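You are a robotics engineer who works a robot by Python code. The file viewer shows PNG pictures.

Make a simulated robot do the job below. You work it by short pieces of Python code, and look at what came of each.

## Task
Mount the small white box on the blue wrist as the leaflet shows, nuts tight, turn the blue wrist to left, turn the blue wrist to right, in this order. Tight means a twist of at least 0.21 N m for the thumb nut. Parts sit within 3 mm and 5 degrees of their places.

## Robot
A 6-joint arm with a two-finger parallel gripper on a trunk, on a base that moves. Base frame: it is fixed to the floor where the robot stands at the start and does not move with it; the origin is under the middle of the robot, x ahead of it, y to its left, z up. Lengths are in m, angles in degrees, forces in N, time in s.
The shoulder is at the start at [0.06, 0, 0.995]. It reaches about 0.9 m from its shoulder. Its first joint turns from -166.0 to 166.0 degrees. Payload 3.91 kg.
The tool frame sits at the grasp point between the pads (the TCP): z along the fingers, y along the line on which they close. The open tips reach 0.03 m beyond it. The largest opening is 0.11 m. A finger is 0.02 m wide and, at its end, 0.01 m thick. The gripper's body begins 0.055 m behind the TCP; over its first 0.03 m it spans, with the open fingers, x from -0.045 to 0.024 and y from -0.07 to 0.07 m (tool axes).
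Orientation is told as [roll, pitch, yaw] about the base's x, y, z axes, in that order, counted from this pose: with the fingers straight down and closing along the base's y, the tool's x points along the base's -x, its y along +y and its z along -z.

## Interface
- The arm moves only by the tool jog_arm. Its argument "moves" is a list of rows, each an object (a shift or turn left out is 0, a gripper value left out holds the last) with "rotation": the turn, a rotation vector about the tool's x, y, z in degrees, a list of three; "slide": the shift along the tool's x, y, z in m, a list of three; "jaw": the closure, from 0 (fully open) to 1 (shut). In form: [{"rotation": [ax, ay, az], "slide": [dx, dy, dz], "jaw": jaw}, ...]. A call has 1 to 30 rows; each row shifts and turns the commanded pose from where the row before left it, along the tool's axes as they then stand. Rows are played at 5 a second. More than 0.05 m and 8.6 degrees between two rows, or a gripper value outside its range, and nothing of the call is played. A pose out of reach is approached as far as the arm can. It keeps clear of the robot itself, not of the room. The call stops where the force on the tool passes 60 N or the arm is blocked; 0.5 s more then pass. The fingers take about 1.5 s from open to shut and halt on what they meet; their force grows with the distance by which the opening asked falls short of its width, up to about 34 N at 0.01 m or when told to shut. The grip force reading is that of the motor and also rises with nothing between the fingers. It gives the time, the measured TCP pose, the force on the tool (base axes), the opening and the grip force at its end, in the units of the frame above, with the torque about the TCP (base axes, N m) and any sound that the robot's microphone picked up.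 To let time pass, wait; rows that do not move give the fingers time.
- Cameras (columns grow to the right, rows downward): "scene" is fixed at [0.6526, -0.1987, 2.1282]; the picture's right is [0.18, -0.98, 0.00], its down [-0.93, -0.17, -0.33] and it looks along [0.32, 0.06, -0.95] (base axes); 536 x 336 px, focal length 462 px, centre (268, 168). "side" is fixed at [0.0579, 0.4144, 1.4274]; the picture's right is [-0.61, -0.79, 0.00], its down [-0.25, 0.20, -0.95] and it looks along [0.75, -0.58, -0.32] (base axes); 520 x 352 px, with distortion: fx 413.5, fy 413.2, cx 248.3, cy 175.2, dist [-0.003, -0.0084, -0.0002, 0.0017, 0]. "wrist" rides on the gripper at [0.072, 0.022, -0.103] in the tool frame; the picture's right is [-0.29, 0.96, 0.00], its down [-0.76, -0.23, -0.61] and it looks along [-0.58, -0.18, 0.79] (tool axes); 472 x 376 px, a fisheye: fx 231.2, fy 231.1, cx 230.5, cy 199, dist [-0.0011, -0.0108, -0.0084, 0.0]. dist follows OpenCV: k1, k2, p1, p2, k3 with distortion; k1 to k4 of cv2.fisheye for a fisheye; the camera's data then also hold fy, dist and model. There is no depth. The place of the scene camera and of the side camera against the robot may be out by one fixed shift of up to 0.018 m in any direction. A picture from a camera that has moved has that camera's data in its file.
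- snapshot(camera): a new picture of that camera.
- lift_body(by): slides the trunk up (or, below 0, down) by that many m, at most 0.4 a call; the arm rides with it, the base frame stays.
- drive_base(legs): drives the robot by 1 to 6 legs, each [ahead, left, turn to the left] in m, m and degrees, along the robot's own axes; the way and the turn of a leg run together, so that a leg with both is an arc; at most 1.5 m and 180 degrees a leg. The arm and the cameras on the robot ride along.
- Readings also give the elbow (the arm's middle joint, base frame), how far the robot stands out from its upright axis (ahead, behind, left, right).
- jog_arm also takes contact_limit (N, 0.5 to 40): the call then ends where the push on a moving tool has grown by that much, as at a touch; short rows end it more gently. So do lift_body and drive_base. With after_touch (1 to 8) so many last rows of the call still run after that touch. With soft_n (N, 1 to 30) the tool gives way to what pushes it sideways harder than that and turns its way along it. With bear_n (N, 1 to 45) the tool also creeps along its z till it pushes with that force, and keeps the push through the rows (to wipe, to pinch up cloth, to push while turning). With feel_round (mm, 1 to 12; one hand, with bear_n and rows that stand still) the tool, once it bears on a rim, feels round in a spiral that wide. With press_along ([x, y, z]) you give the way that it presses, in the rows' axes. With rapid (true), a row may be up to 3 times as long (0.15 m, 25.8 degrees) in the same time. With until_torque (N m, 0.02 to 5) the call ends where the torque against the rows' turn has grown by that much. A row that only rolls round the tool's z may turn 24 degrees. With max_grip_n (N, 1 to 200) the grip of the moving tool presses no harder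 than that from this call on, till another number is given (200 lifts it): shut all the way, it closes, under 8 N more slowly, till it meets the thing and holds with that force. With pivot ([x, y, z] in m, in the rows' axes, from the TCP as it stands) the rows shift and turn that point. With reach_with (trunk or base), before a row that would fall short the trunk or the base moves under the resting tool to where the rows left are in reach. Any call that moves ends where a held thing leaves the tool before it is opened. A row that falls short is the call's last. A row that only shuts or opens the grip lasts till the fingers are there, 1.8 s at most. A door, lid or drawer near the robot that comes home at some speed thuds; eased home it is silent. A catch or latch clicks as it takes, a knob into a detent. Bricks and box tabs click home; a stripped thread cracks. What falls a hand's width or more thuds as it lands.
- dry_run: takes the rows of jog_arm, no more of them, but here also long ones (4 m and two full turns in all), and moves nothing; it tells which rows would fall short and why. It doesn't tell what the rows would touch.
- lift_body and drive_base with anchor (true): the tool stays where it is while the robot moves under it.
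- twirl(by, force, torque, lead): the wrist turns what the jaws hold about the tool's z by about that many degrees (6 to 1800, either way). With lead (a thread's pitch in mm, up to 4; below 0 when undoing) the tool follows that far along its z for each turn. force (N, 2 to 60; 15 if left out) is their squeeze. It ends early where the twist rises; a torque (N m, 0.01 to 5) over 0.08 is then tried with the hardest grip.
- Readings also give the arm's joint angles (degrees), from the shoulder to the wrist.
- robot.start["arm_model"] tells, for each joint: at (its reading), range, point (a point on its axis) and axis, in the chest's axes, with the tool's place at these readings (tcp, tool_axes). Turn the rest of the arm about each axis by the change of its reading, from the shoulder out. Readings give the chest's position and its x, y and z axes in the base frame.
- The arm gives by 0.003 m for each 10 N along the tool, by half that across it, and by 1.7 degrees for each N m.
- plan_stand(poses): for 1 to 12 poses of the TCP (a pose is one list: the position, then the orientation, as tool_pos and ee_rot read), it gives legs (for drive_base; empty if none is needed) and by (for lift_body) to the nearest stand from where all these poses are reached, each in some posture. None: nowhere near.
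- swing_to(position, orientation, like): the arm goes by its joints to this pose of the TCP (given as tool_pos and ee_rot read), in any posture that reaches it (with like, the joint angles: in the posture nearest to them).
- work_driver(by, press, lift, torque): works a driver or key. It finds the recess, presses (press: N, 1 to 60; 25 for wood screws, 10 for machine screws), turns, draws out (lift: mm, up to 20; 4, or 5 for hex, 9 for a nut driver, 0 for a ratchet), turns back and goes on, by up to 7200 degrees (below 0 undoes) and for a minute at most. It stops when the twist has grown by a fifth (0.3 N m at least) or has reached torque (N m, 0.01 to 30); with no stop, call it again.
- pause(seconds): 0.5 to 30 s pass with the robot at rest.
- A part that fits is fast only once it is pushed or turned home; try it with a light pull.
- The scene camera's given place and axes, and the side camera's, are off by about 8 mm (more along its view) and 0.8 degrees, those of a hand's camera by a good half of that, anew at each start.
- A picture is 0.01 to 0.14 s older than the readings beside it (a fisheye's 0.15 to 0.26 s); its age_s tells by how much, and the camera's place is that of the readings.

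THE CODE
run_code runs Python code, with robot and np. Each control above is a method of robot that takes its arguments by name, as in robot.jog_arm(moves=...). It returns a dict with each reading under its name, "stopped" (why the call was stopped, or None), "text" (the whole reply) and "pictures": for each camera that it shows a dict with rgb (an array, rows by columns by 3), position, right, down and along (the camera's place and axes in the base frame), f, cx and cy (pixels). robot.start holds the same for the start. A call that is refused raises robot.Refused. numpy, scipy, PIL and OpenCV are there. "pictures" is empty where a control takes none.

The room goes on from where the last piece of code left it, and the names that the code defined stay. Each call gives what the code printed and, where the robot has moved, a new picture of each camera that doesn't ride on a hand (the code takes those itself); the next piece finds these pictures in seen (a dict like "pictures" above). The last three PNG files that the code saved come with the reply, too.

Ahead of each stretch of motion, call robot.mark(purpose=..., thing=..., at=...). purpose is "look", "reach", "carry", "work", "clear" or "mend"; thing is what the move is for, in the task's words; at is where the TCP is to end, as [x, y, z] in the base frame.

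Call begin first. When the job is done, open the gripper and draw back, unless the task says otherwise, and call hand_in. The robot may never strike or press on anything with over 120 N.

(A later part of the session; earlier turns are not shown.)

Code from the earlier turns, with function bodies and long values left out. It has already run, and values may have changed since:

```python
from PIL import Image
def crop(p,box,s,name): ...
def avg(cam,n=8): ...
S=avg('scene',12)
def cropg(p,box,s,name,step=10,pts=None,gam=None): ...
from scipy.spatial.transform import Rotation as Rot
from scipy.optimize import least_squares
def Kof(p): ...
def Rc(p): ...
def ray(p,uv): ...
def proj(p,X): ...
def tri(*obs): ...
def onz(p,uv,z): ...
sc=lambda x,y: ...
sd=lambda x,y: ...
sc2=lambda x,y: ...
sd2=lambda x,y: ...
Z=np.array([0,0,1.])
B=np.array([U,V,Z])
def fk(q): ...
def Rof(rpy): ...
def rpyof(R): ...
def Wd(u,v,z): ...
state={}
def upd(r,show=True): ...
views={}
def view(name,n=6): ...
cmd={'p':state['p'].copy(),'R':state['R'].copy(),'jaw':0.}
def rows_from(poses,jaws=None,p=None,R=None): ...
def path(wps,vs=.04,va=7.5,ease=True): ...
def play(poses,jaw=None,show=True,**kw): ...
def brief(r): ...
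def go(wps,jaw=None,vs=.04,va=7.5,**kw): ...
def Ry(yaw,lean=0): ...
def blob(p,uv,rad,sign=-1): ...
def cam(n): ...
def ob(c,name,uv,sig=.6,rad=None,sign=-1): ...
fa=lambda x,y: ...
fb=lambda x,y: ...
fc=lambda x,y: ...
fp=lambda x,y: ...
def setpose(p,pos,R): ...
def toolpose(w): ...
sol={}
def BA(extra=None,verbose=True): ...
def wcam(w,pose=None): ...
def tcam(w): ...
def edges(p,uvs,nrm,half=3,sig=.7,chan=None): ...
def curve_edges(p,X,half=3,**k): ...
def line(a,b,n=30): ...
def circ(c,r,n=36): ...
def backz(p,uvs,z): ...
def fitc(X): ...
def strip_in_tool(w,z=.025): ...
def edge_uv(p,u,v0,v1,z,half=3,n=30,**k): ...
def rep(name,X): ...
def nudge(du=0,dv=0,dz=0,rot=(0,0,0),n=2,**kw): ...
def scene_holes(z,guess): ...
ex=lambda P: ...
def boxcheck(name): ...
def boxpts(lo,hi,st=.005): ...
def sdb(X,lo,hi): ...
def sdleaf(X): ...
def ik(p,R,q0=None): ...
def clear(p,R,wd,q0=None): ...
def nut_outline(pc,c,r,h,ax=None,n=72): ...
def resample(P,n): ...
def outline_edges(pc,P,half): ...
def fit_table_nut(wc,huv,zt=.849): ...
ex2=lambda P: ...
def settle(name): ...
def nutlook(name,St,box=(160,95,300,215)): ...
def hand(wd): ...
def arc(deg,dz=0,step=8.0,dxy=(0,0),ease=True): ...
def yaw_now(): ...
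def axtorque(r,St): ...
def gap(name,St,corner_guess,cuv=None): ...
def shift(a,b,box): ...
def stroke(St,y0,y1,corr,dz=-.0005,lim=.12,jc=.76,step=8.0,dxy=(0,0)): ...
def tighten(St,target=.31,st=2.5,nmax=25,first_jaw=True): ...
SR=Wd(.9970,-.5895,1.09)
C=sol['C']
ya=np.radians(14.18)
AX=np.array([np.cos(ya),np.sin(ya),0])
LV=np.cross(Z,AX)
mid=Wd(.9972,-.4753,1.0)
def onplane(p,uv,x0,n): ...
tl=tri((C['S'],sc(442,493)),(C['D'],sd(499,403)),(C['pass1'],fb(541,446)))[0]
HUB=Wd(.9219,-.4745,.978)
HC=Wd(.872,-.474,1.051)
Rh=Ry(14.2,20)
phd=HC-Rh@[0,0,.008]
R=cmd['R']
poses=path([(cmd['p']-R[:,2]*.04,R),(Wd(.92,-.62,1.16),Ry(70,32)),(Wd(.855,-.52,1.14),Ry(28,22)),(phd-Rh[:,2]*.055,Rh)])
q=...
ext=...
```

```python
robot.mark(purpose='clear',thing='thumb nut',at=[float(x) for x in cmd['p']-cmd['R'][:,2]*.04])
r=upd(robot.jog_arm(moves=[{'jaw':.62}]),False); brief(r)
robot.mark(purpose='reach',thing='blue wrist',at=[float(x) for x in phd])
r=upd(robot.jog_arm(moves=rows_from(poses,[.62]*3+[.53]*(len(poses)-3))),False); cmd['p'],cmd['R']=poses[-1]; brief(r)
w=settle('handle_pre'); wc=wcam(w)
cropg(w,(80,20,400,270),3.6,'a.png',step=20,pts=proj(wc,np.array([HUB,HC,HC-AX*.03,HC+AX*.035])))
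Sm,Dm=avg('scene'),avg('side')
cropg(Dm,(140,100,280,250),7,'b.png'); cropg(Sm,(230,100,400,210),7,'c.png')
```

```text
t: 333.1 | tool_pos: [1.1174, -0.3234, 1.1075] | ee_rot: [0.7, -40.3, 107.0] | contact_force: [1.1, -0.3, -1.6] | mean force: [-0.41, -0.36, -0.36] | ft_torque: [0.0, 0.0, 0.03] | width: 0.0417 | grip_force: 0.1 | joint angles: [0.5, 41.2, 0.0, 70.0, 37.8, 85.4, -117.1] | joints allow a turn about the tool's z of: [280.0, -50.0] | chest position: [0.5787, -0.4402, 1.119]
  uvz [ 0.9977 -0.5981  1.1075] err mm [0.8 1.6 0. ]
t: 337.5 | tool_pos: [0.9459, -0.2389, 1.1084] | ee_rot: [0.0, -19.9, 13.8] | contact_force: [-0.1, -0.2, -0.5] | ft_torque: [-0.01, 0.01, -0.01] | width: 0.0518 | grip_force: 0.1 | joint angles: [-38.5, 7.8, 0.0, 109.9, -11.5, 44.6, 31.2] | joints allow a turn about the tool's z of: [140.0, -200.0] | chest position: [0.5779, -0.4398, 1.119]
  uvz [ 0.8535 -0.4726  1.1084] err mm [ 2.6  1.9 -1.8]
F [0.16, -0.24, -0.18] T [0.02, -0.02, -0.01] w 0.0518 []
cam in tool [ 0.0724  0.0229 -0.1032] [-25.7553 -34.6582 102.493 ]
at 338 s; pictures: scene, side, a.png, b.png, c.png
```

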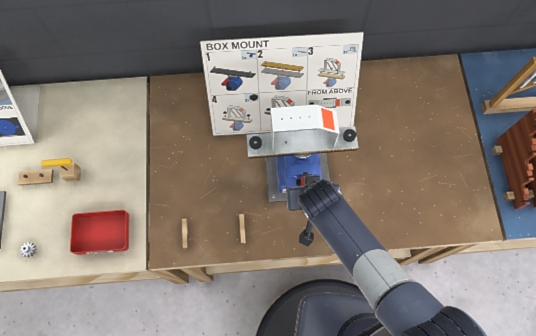

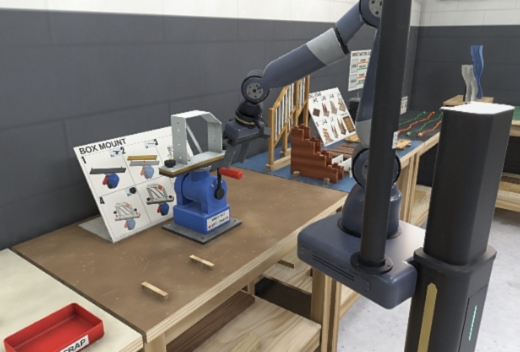

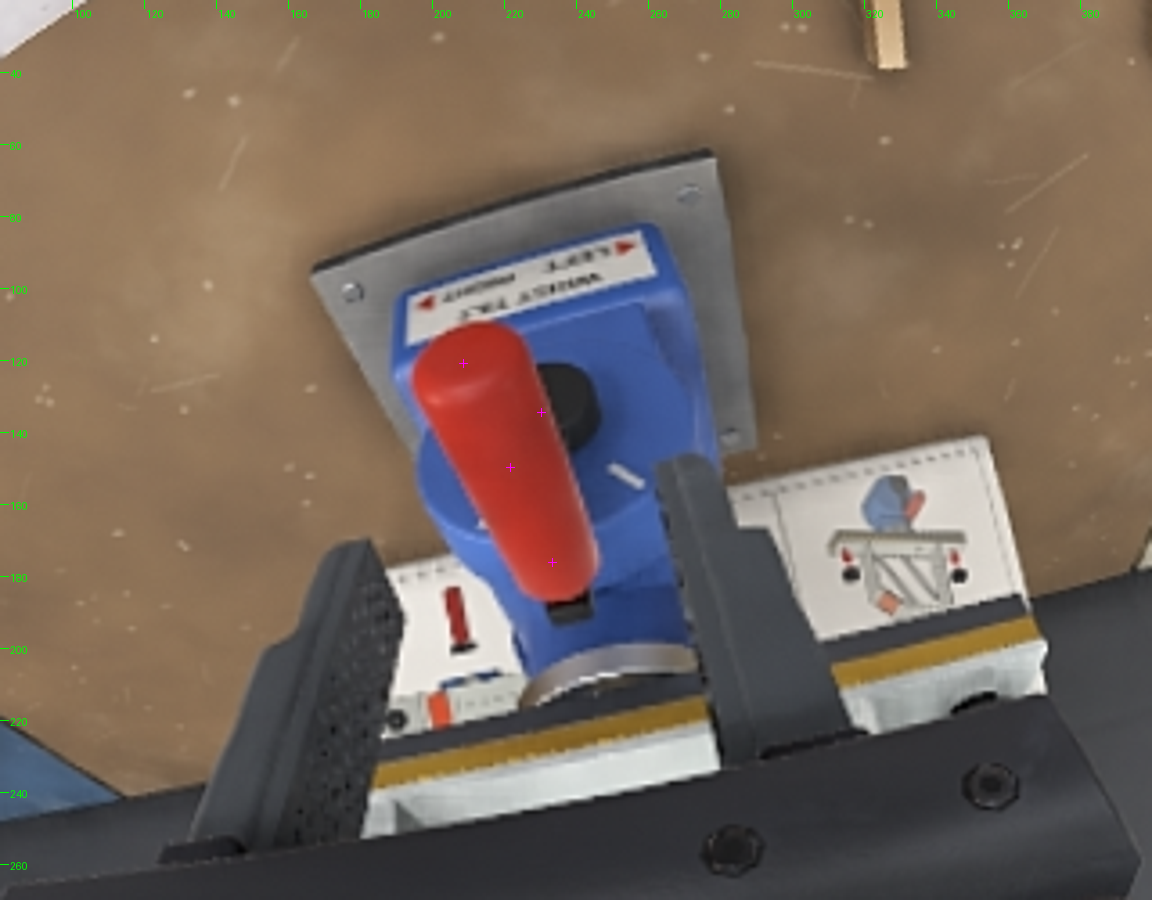

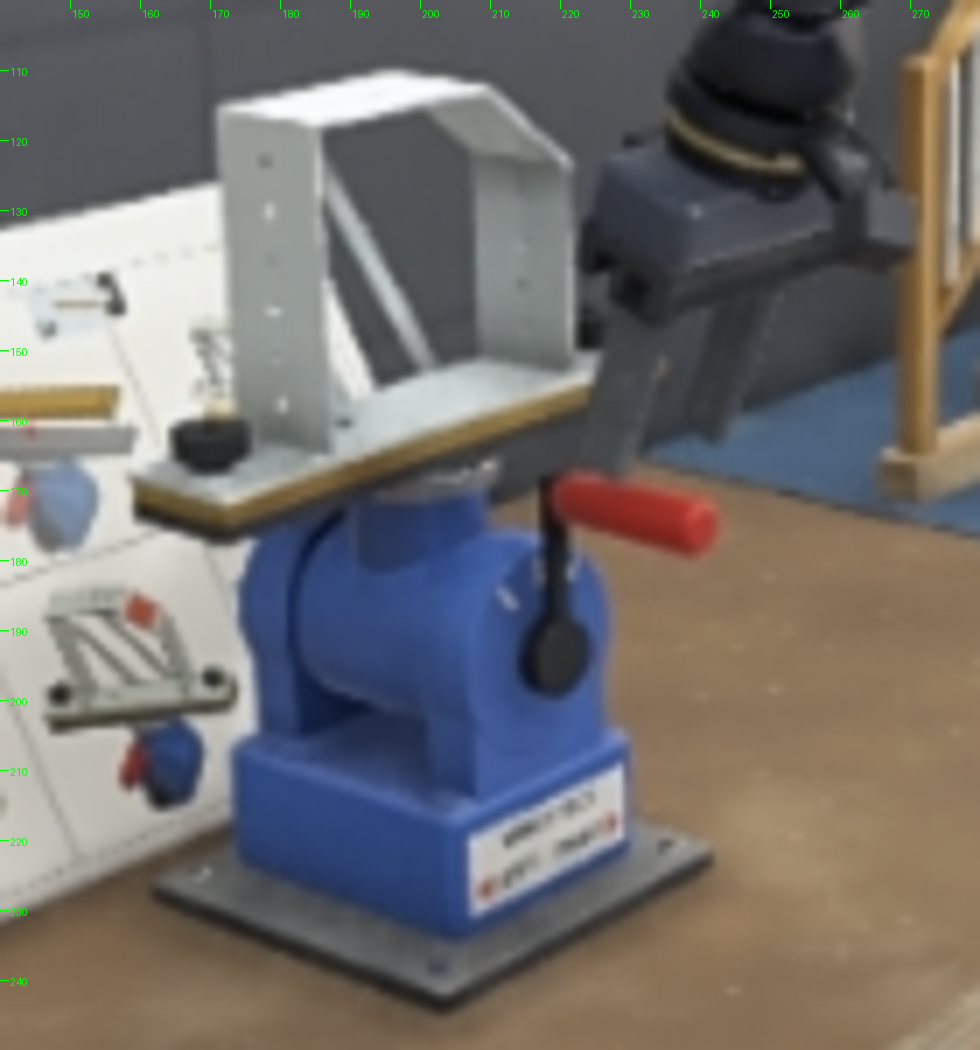

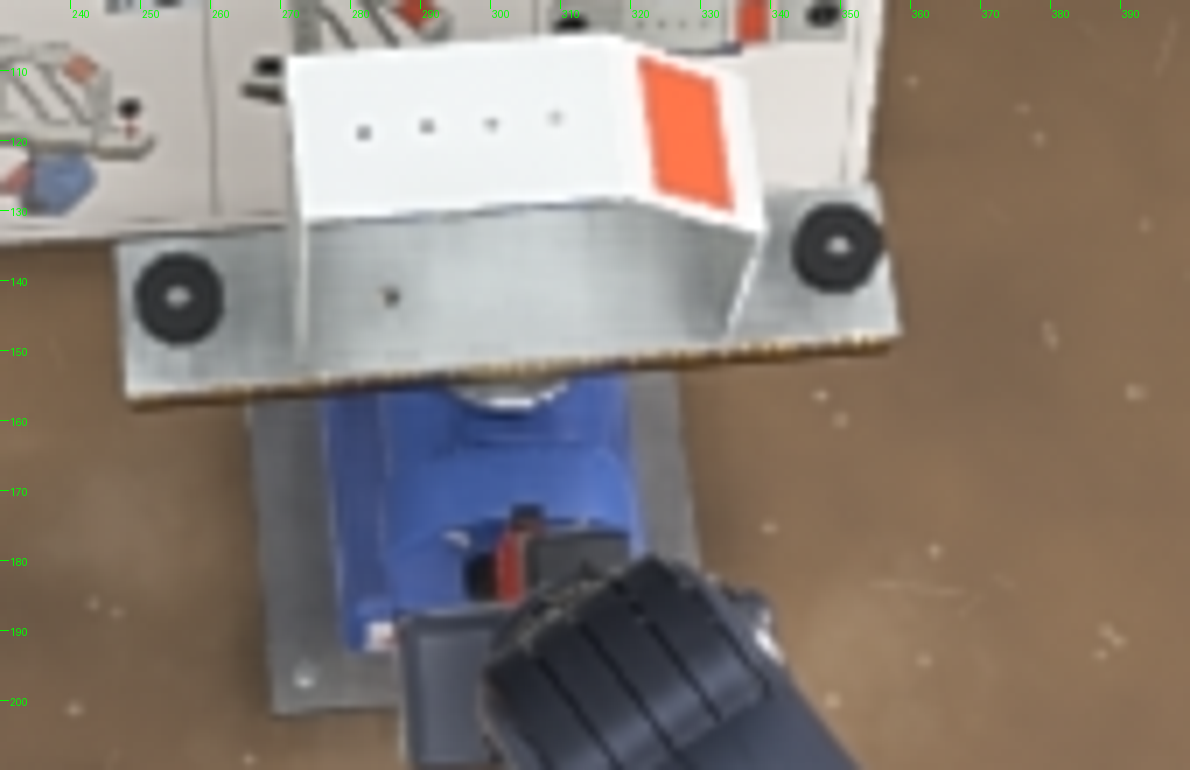

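```python
p,R=toolpose(w)
for a in((611,465),(643,486)):
    t=B@onplane(wc,(80+a[0]/3.6,20+a[1]/3.6),tl,AX); print(t,np.degrees(np.arctan2(t[1]+.4742,t[2]-.978)))
HUB=Wd(.9219,-.4742,.978); HC=Wd(.872,-.4736,1.051); phd=HC-Rh@[0,0,.008]
cmd['p'],cmd['R']=p,R
poses=path([(phd,Rh)],vs=.02); n=len(poses); poses+=[poses[-1]]*2
r=upd(robot.jog_arm(moves=rows_from(poses,[.6]*(n+1)+[1]),max_grip_n=20),False); cmd['p'],cmd['R']=poses[-1]; brief(r)
R00=state['R'].copy(); p00=state['p'].copy(); G=R00.T@(HC-p00); print(G)
def status(r):
    F=np.array(r.get('mean force',r['contact_force'])); h=state['p']+state['R']@[0,0,.008]-HUB; h-=AX*(h@AX); rad=h/np.linalg.norm(h)
    T=(np.array(r['ft_torque'])+np.cross(state['p']-HUB,F))@AX
    state['ang']=np.degrees(np.arctan2(-h@LV,h[2])); state['T']=T; state['Fr']=F@rad
    print('t',r['t'],'angle %.1f hand %.1f radius %.4f Ft %.1f Fr %.1f Fa %.1f T %.2f'%(state['ang'],Rot.from_matrix(state['R']@R00.T).as_rotvec(degrees=True)@AX,np.linalg.norm(h),F@np.cross(AX,rad),F@rad,F@AX,T),r['ft_torque'],r['width'],r['stopped'],[l for l in r['text'].split('\n') if not l.startswith(('t:','tool_pos','ee_rot','contact_f','mean f','ft_t','width','grip_f','joint','elbow','trunk','robot x','stands','chest','stopped'))])
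def tilt(deg,step=2.5,**kw):
    n=int(np.ceil(abs(deg)/step)); p0,R0_=cmd['p'].copy(),cmd['R'].copy(); po=[]
    for i in range(1,n+1):
        M=Rot.from_rotvec(AX*deg*i/n,degrees=True).as_matrix(); po.append((HUB+M@(p0-HUB),M@R0_))
    r=play(po,show=False,**kw); status(r); return r
status(r)
robot.mark(purpose='work',thing='blue wrist',at=[float(x) for x in HUB+Rot.from_rotvec(-AX*35,degrees=True).apply(phd-HUB)])
r=tilt(-28,contact_limit=35)
cropg(avg('side'),(110,90,280,250),6,'b.png')
```

```text
[ 0.9288 -0.457   1.0019] 35.776844493453574
[ 0.9289 -0.4491  1.0134] 35.273313499693536
t: 340.4 | tool_pos: [0.9618, -0.2376, 1.0602] | ee_rot: [0.2, -19.9, 14.0] | contact_force: [-0.7, -3.0, -0.2] | mean force: [-0.35, -0.51, -0.03] | ft_torque: [0.04, -0.03, -0.01] | width: 0.0233 | grip_force: 20.3 | joint angles: [-36.8, 15.2, 0.0, 111.9, -12.7, 35.0, 31.7] | joints allow a turn about the tool's z of: [140.0, -200.0] | chest position: [0.5779, -0.4401, 1.1189]
  uvz [ 0.8692 -0.4754  1.0602] err mm [ 0.4 -1.8  1.7]
[0.0005 0.0018 0.0096]
t 340.4 angle 1.3 hand 0.0 radius 0.0747 Ft 0.4 Fr -0.0 Fa -0.5 T 0.07 [0.04, -0.03, -0.01] 0.0233 None []
t 343.3 angle -25.1 hand -28.6 radius 0.0742 Ft 5.4 Fr -2.1 Fa -1.9 T 0.17 [-0.27, -0.05, 0.03] 0.0233 None []
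at 343 s; pictures: scene, side, b.png
```

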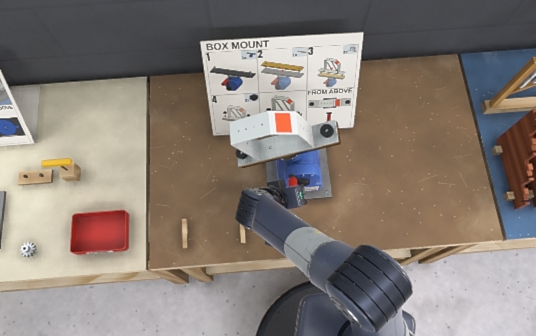

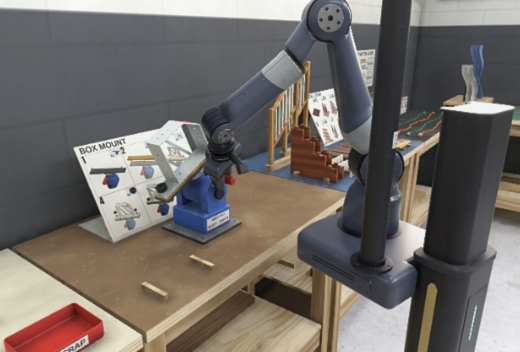

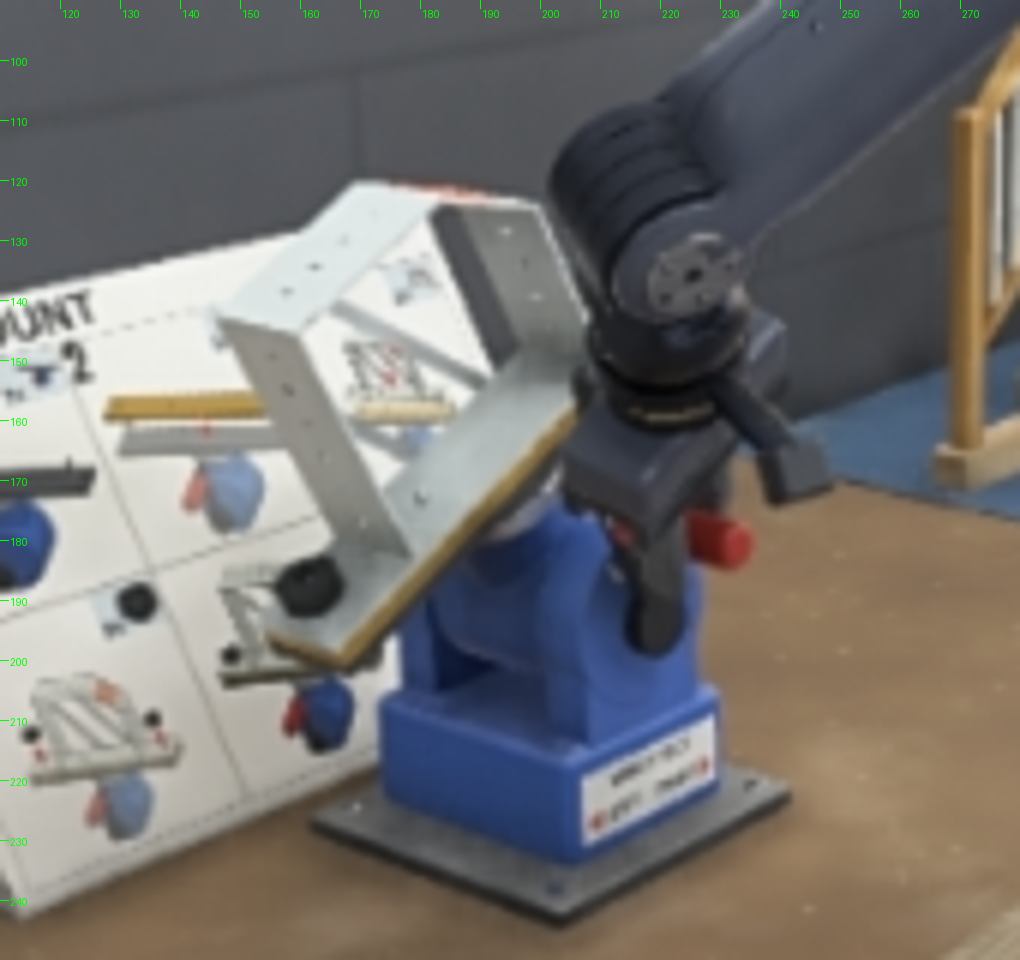

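```python
def seen_angle(which,guess):
    Sc=dict(sol['C']['S']); Sc['rgb']=avg('scene')['rgb']; X0=Wd(.9957,-.5903,1.087) if which=='R' else Wd(.9984,-.3603,1.087)
    f=lambda a:proj(Sc,HUB+Rot.from_rotvec(AX*a,degrees=True).apply(X0-HUB))[0]
    uv=np.array(blob(Sc,f(guess),9)); s=least_squares(lambda a:f(a[0])-uv,[guess]); print('seen angle',s.x,s.fun); return s.x[0]
seen_angle('R',-26)
r=tilt(-9,step=1.5,contact_limit=14); seen_angle('R',state['ang']-1)
if not r['stopped']:
    r=tilt(-4,step=1,contact_limit=10); seen_angle('R',state['ang']-1)
cropg(avg('side'),(110,90,280,250),6,'b.png'); w=view('left'); cropg(w,(120,80,360,270),4.5,'a.png',step=20)
```

```text
seen angle [-26.4914] [-0.0267  0.3664]
t 344.8 angle -33.6 hand -37.1 radius 0.0738 Ft 6.7 Fr -3.6 Fa -1.6 T 0.48 [-0.06, 0.01, 0.0] 0.0233 None []
seen angle [-35.0535] [-0.0016  0.3068]
t 345.9 angle -33.6 hand -39.3 radius 0.0734 Ft 5.1 Fr 0.7 Fa -2.0 T 0.25 [-0.16, -0.02, 0.02] 0.0233 stopped in row 3: the force on the tool changed by as much as was asked; the commanded pose now lies on the row's line, as far along as the tool got []
seen angle [-35.0497] [-0.0016  0.3061]
cam in tool [ 0.0723  0.0229 -0.1011] [-25.7845 -34.7517 102.5506]
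at 346 s; pictures: scene, side, b.png, a.png
```

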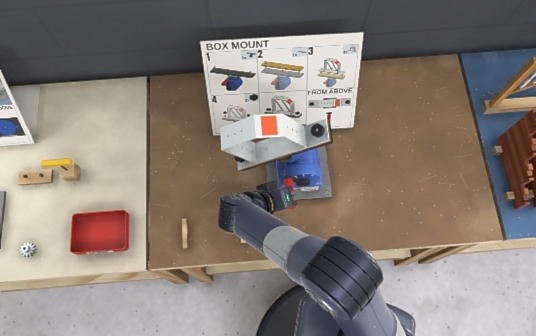

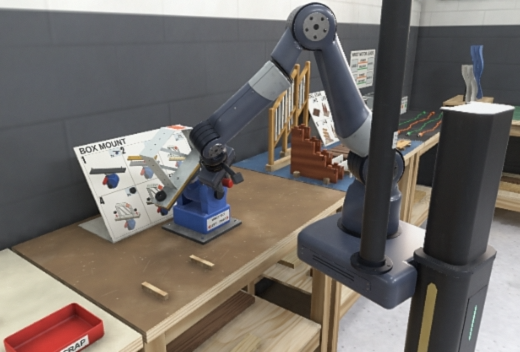

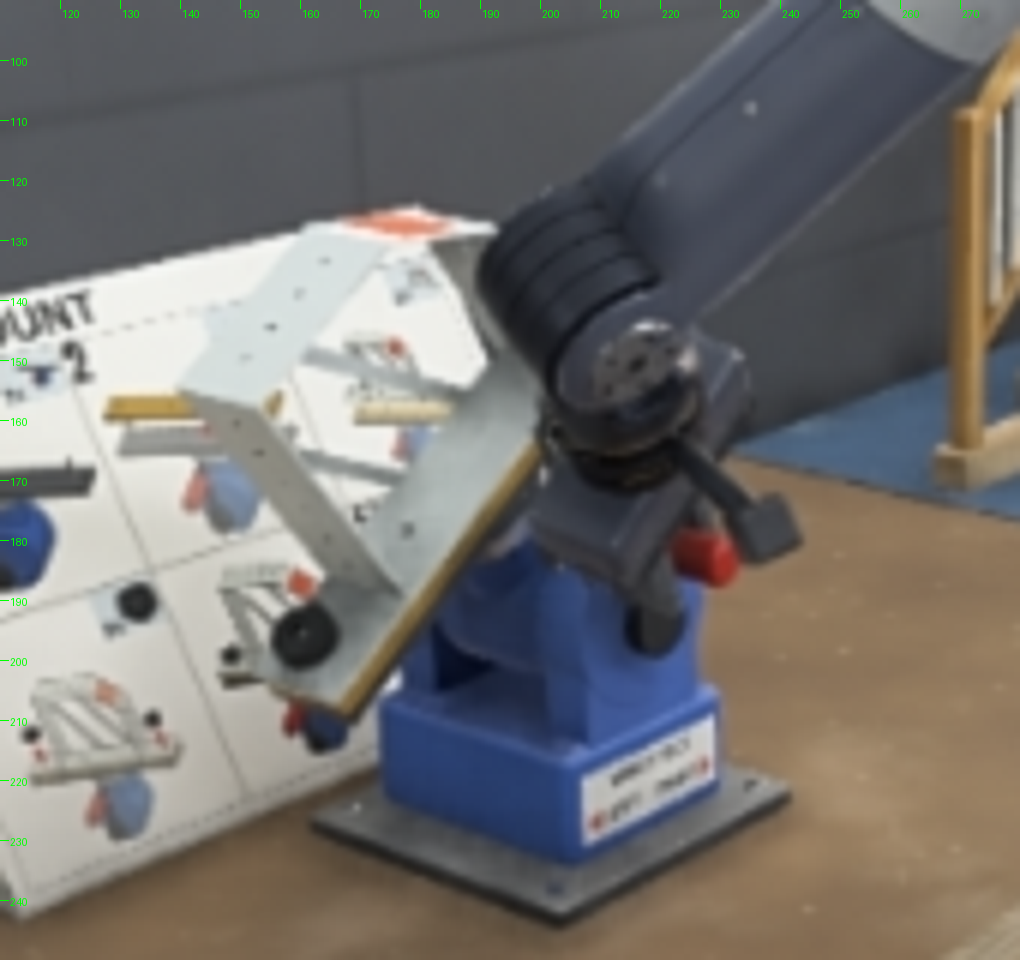

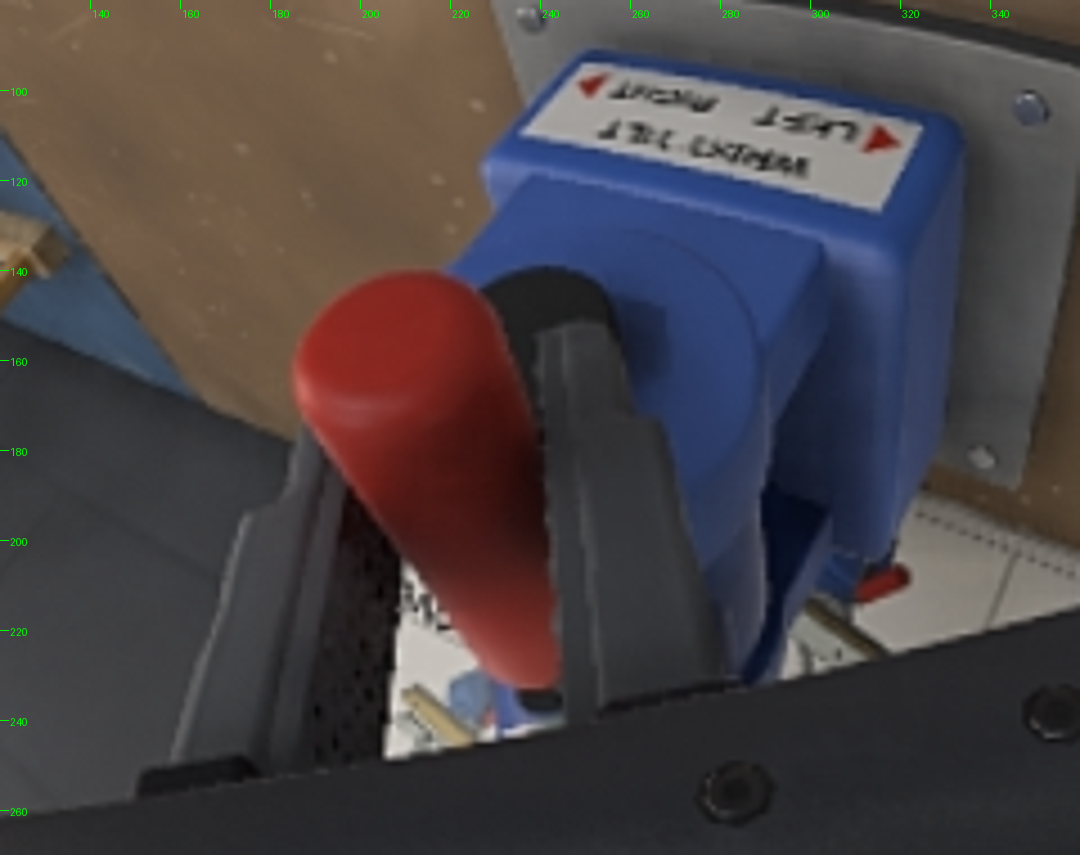

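```python
r=upd(robot.pause(seconds=1),False); status(r)
robot.mark(purpose='work',thing='blue wrist',at=[float(x) for x in HUB+Rot.from_rotvec(AX*35,degrees=True).apply(phd-HUB)])
r=tilt(67,step=3.5,contact_limit=35); a=seen_angle('L',state['ang']-1)
if not r['stopped']:
    r=tilt(35-a+4,step=1.2,contact_limit=10); a=seen_angle('L',state['ang']-1)
cropg(avg('side'),(130,80,300,250),6,'b.png'); cropg(avg('scene'),(230,90,420,220),6,'c.png')
```

```text
t 346.9 angle -33.5 hand -39.2 radius 0.0734 Ft 3.6 Fr -1.8 Fa -4.2 T 0.15 [-0.14, -0.02, 0.02] 0.0233 None []
t 351.4 angle 31.9 hand 28.7 radius 0.0725 Ft -4.8 Fr 0.7 Fa 0.5 T -0.18 [0.17, 0.13, -0.02] 0.0233 None []
seen angle [32.8202] [0.0689 0.4017]
t 353.3 angle 33.8 hand 33.0 radius 0.0718 Ft -6.9 Fr -0.9 Fa -1.7 T -0.62 [-0.07, -0.03, 0.01] 0.0233 stopped in row 6: the force on the tool changed by as much as was asked; the commanded pose now lies on the row's line, as far along as the tool got []
seen angle [35.03] [0.0581 0.3724]
at 353 s; pictures: scene, side, b.png, c.png
```

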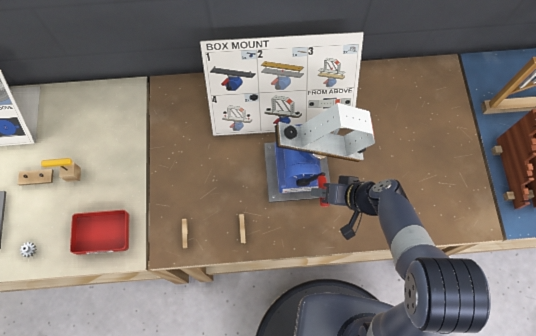

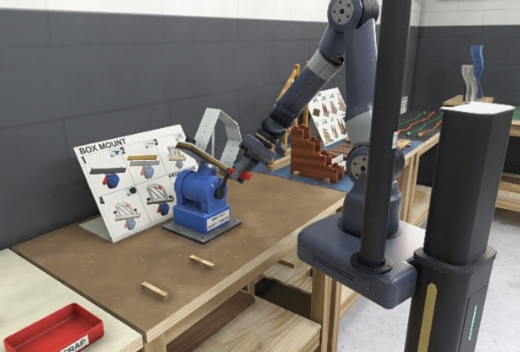

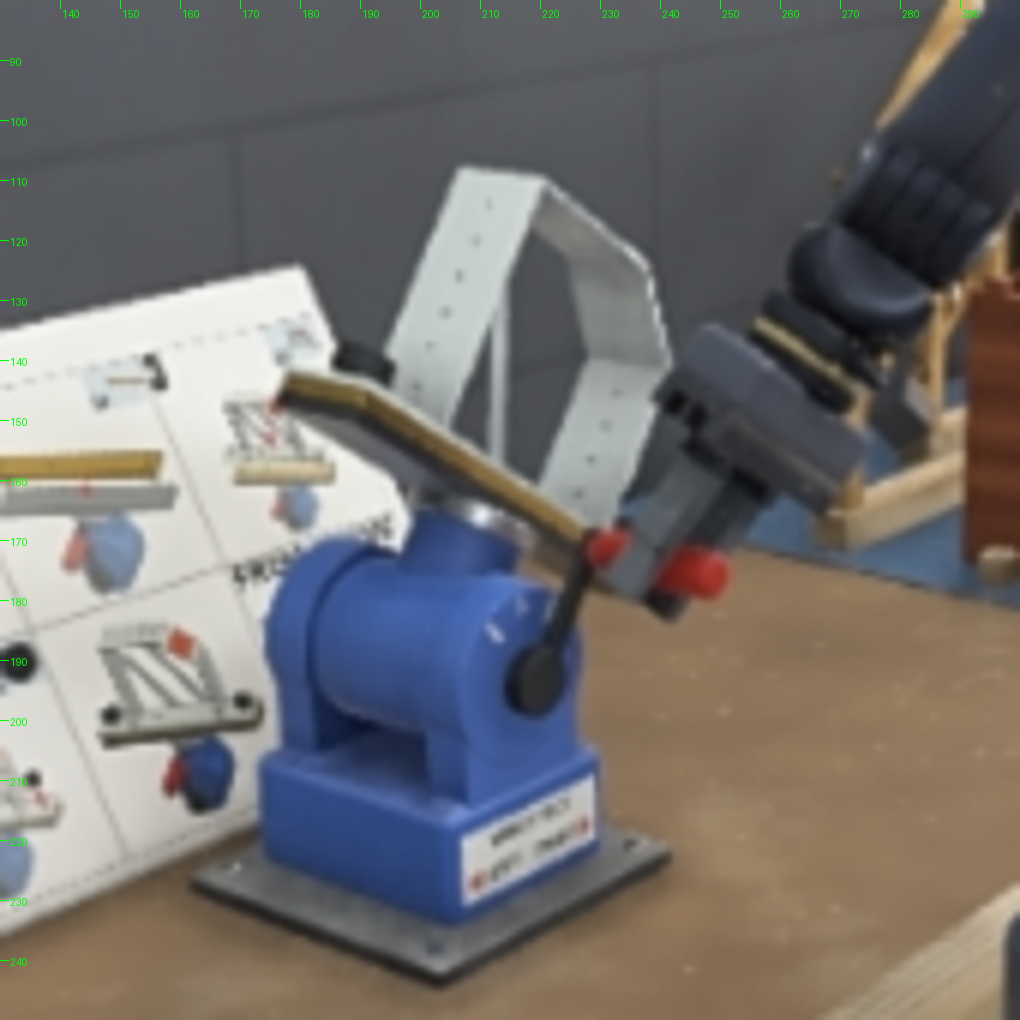

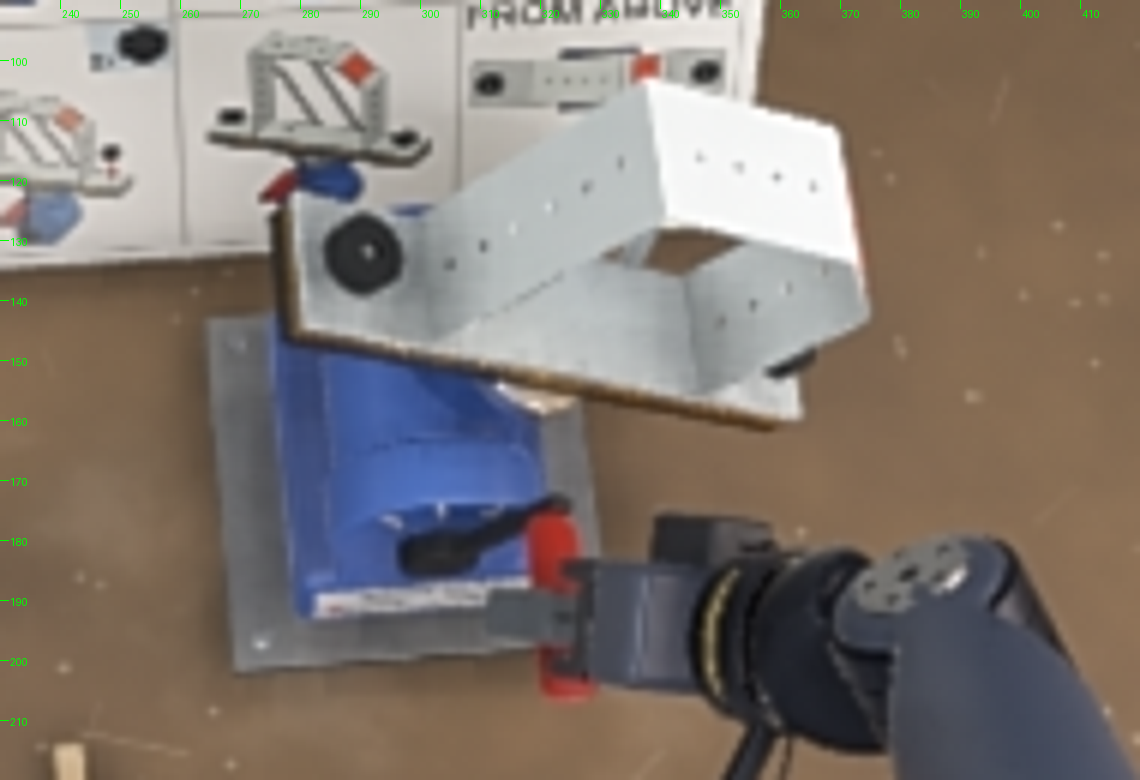

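```python
R=cmd['R']; p0=cmd['p'].copy(); pe=p0-R[:,2]*.06+Wd(-.04,-.04,.07)
a=[(p0,R)]+path([(p0-R[:,2]*.06,R),(pe,Ry(10,10))],vs=.03)
rows=rows_from(a,[.55]*3+[0]*(len(a)-3)); print(robot.dry_run(moves=rows)['text'])
robot.mark(purpose='clear',thing='blue wrist',at=[float(x) for x in pe])
r=upd(robot.jog_arm(moves=rows),False); cmd['p'],cmd['R']=a[-1]; brief(r)
r=upd(robot.pause(seconds=1.5),False)
seen_angle('L',35)
Sf,Df=avg('scene'),avg('side')
cropg(Df,(130,80,300,250),6,'a.png'); cropg(Sf,(230,90,420,220),6,'b.png')
g=lambda x:x['rgb'].astype(float)/x['rgb'][180:250,150:260].mean()
Image.fromarray(np.clip(np.abs(g(Sf)-g(S))*300,0,255).astype(np.uint8)).resize((1072,672)).save('c.png')
```

```text
every row is in reach
t: 357.6 | tool_pos: [0.9297, -0.3629, 1.1604] | ee_rot: [0.3, -10.3, 9.7] | contact_force: [0.2, -0.5, 1.1] | ft_torque: [-0.01, 0.0, 0.01] | width: 0.1095 | grip_force: 0.0 | joint angles: [-15.8, -3.3, 0.0, 108.9, -0.7, 64.1, 5.9] | joints allow a turn about the tool's z of: [160.0, -170.0] | chest position: [0.5793, -0.4399, 1.1203]
  uvz [ 0.8062 -0.5883  1.1604] err mm [-3.4 -0.7 -0.9]
seen angle [35.0271] [0.0552 0.354 ]
at 359 s; pictures: scene, side, a.png, b.png, c.png
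```

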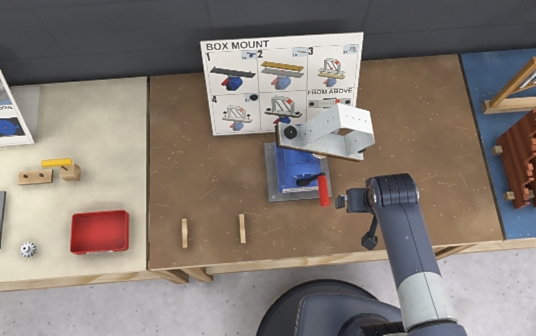

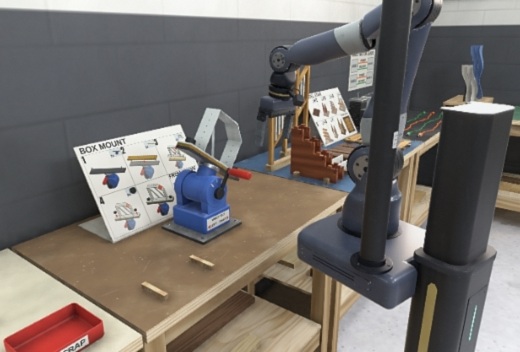

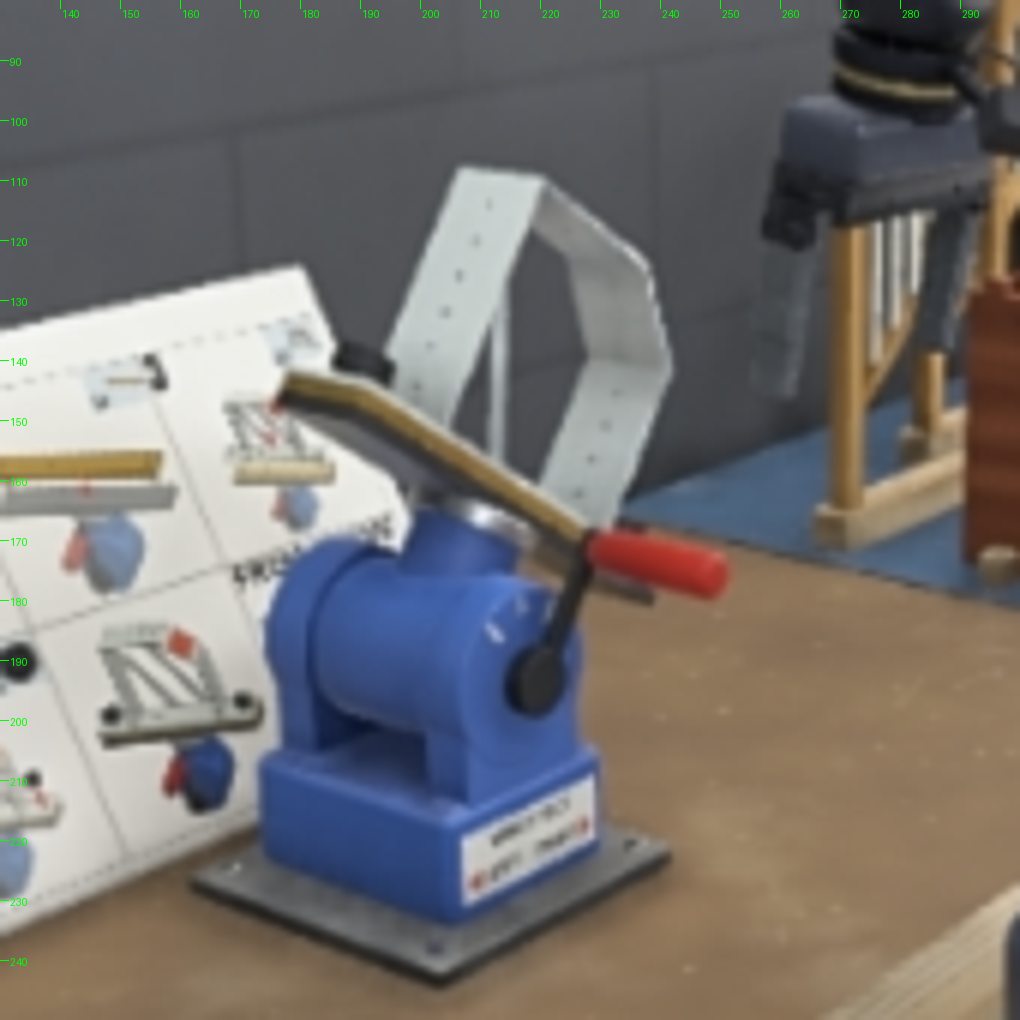

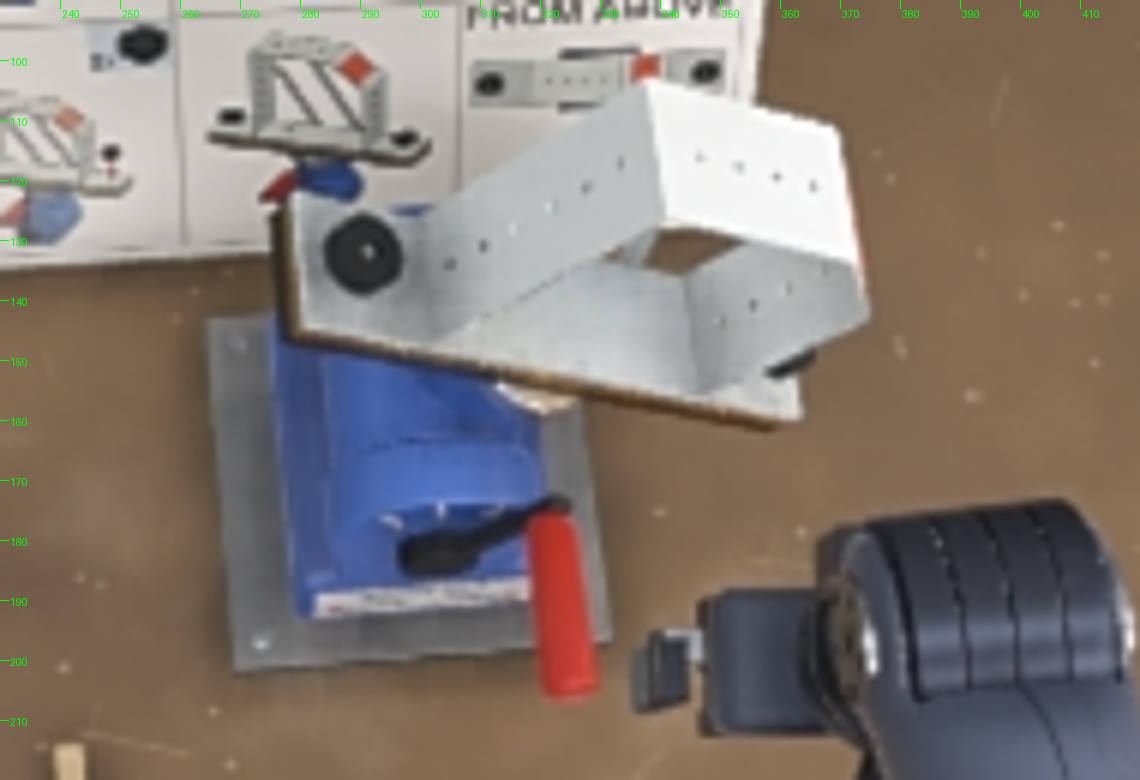

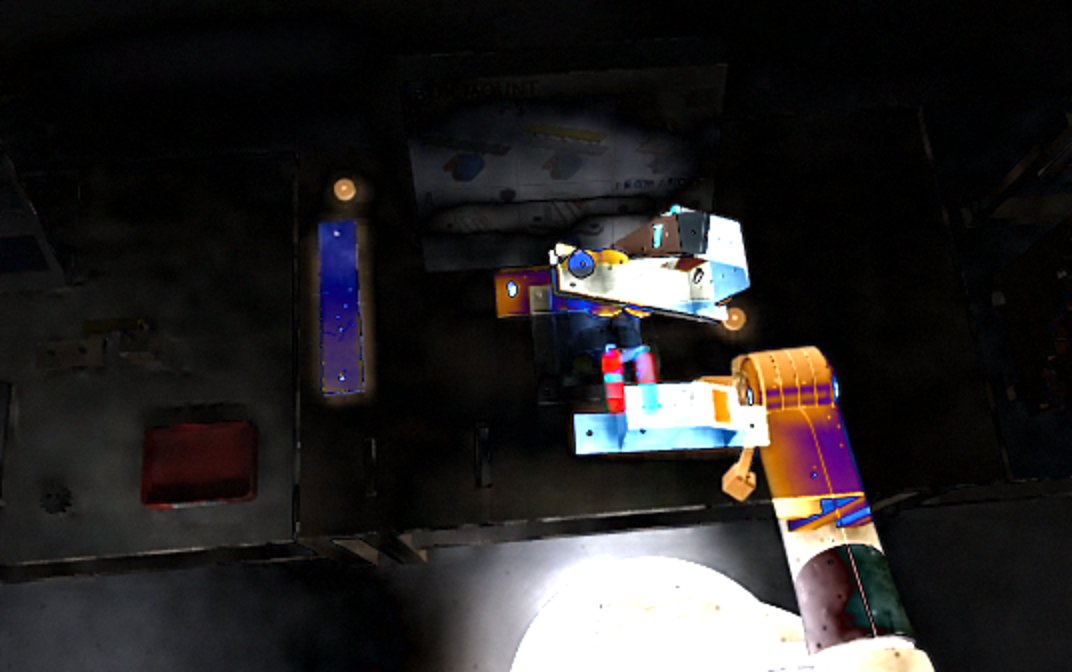

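Request:
hand_in()

```text
Handed in.
```

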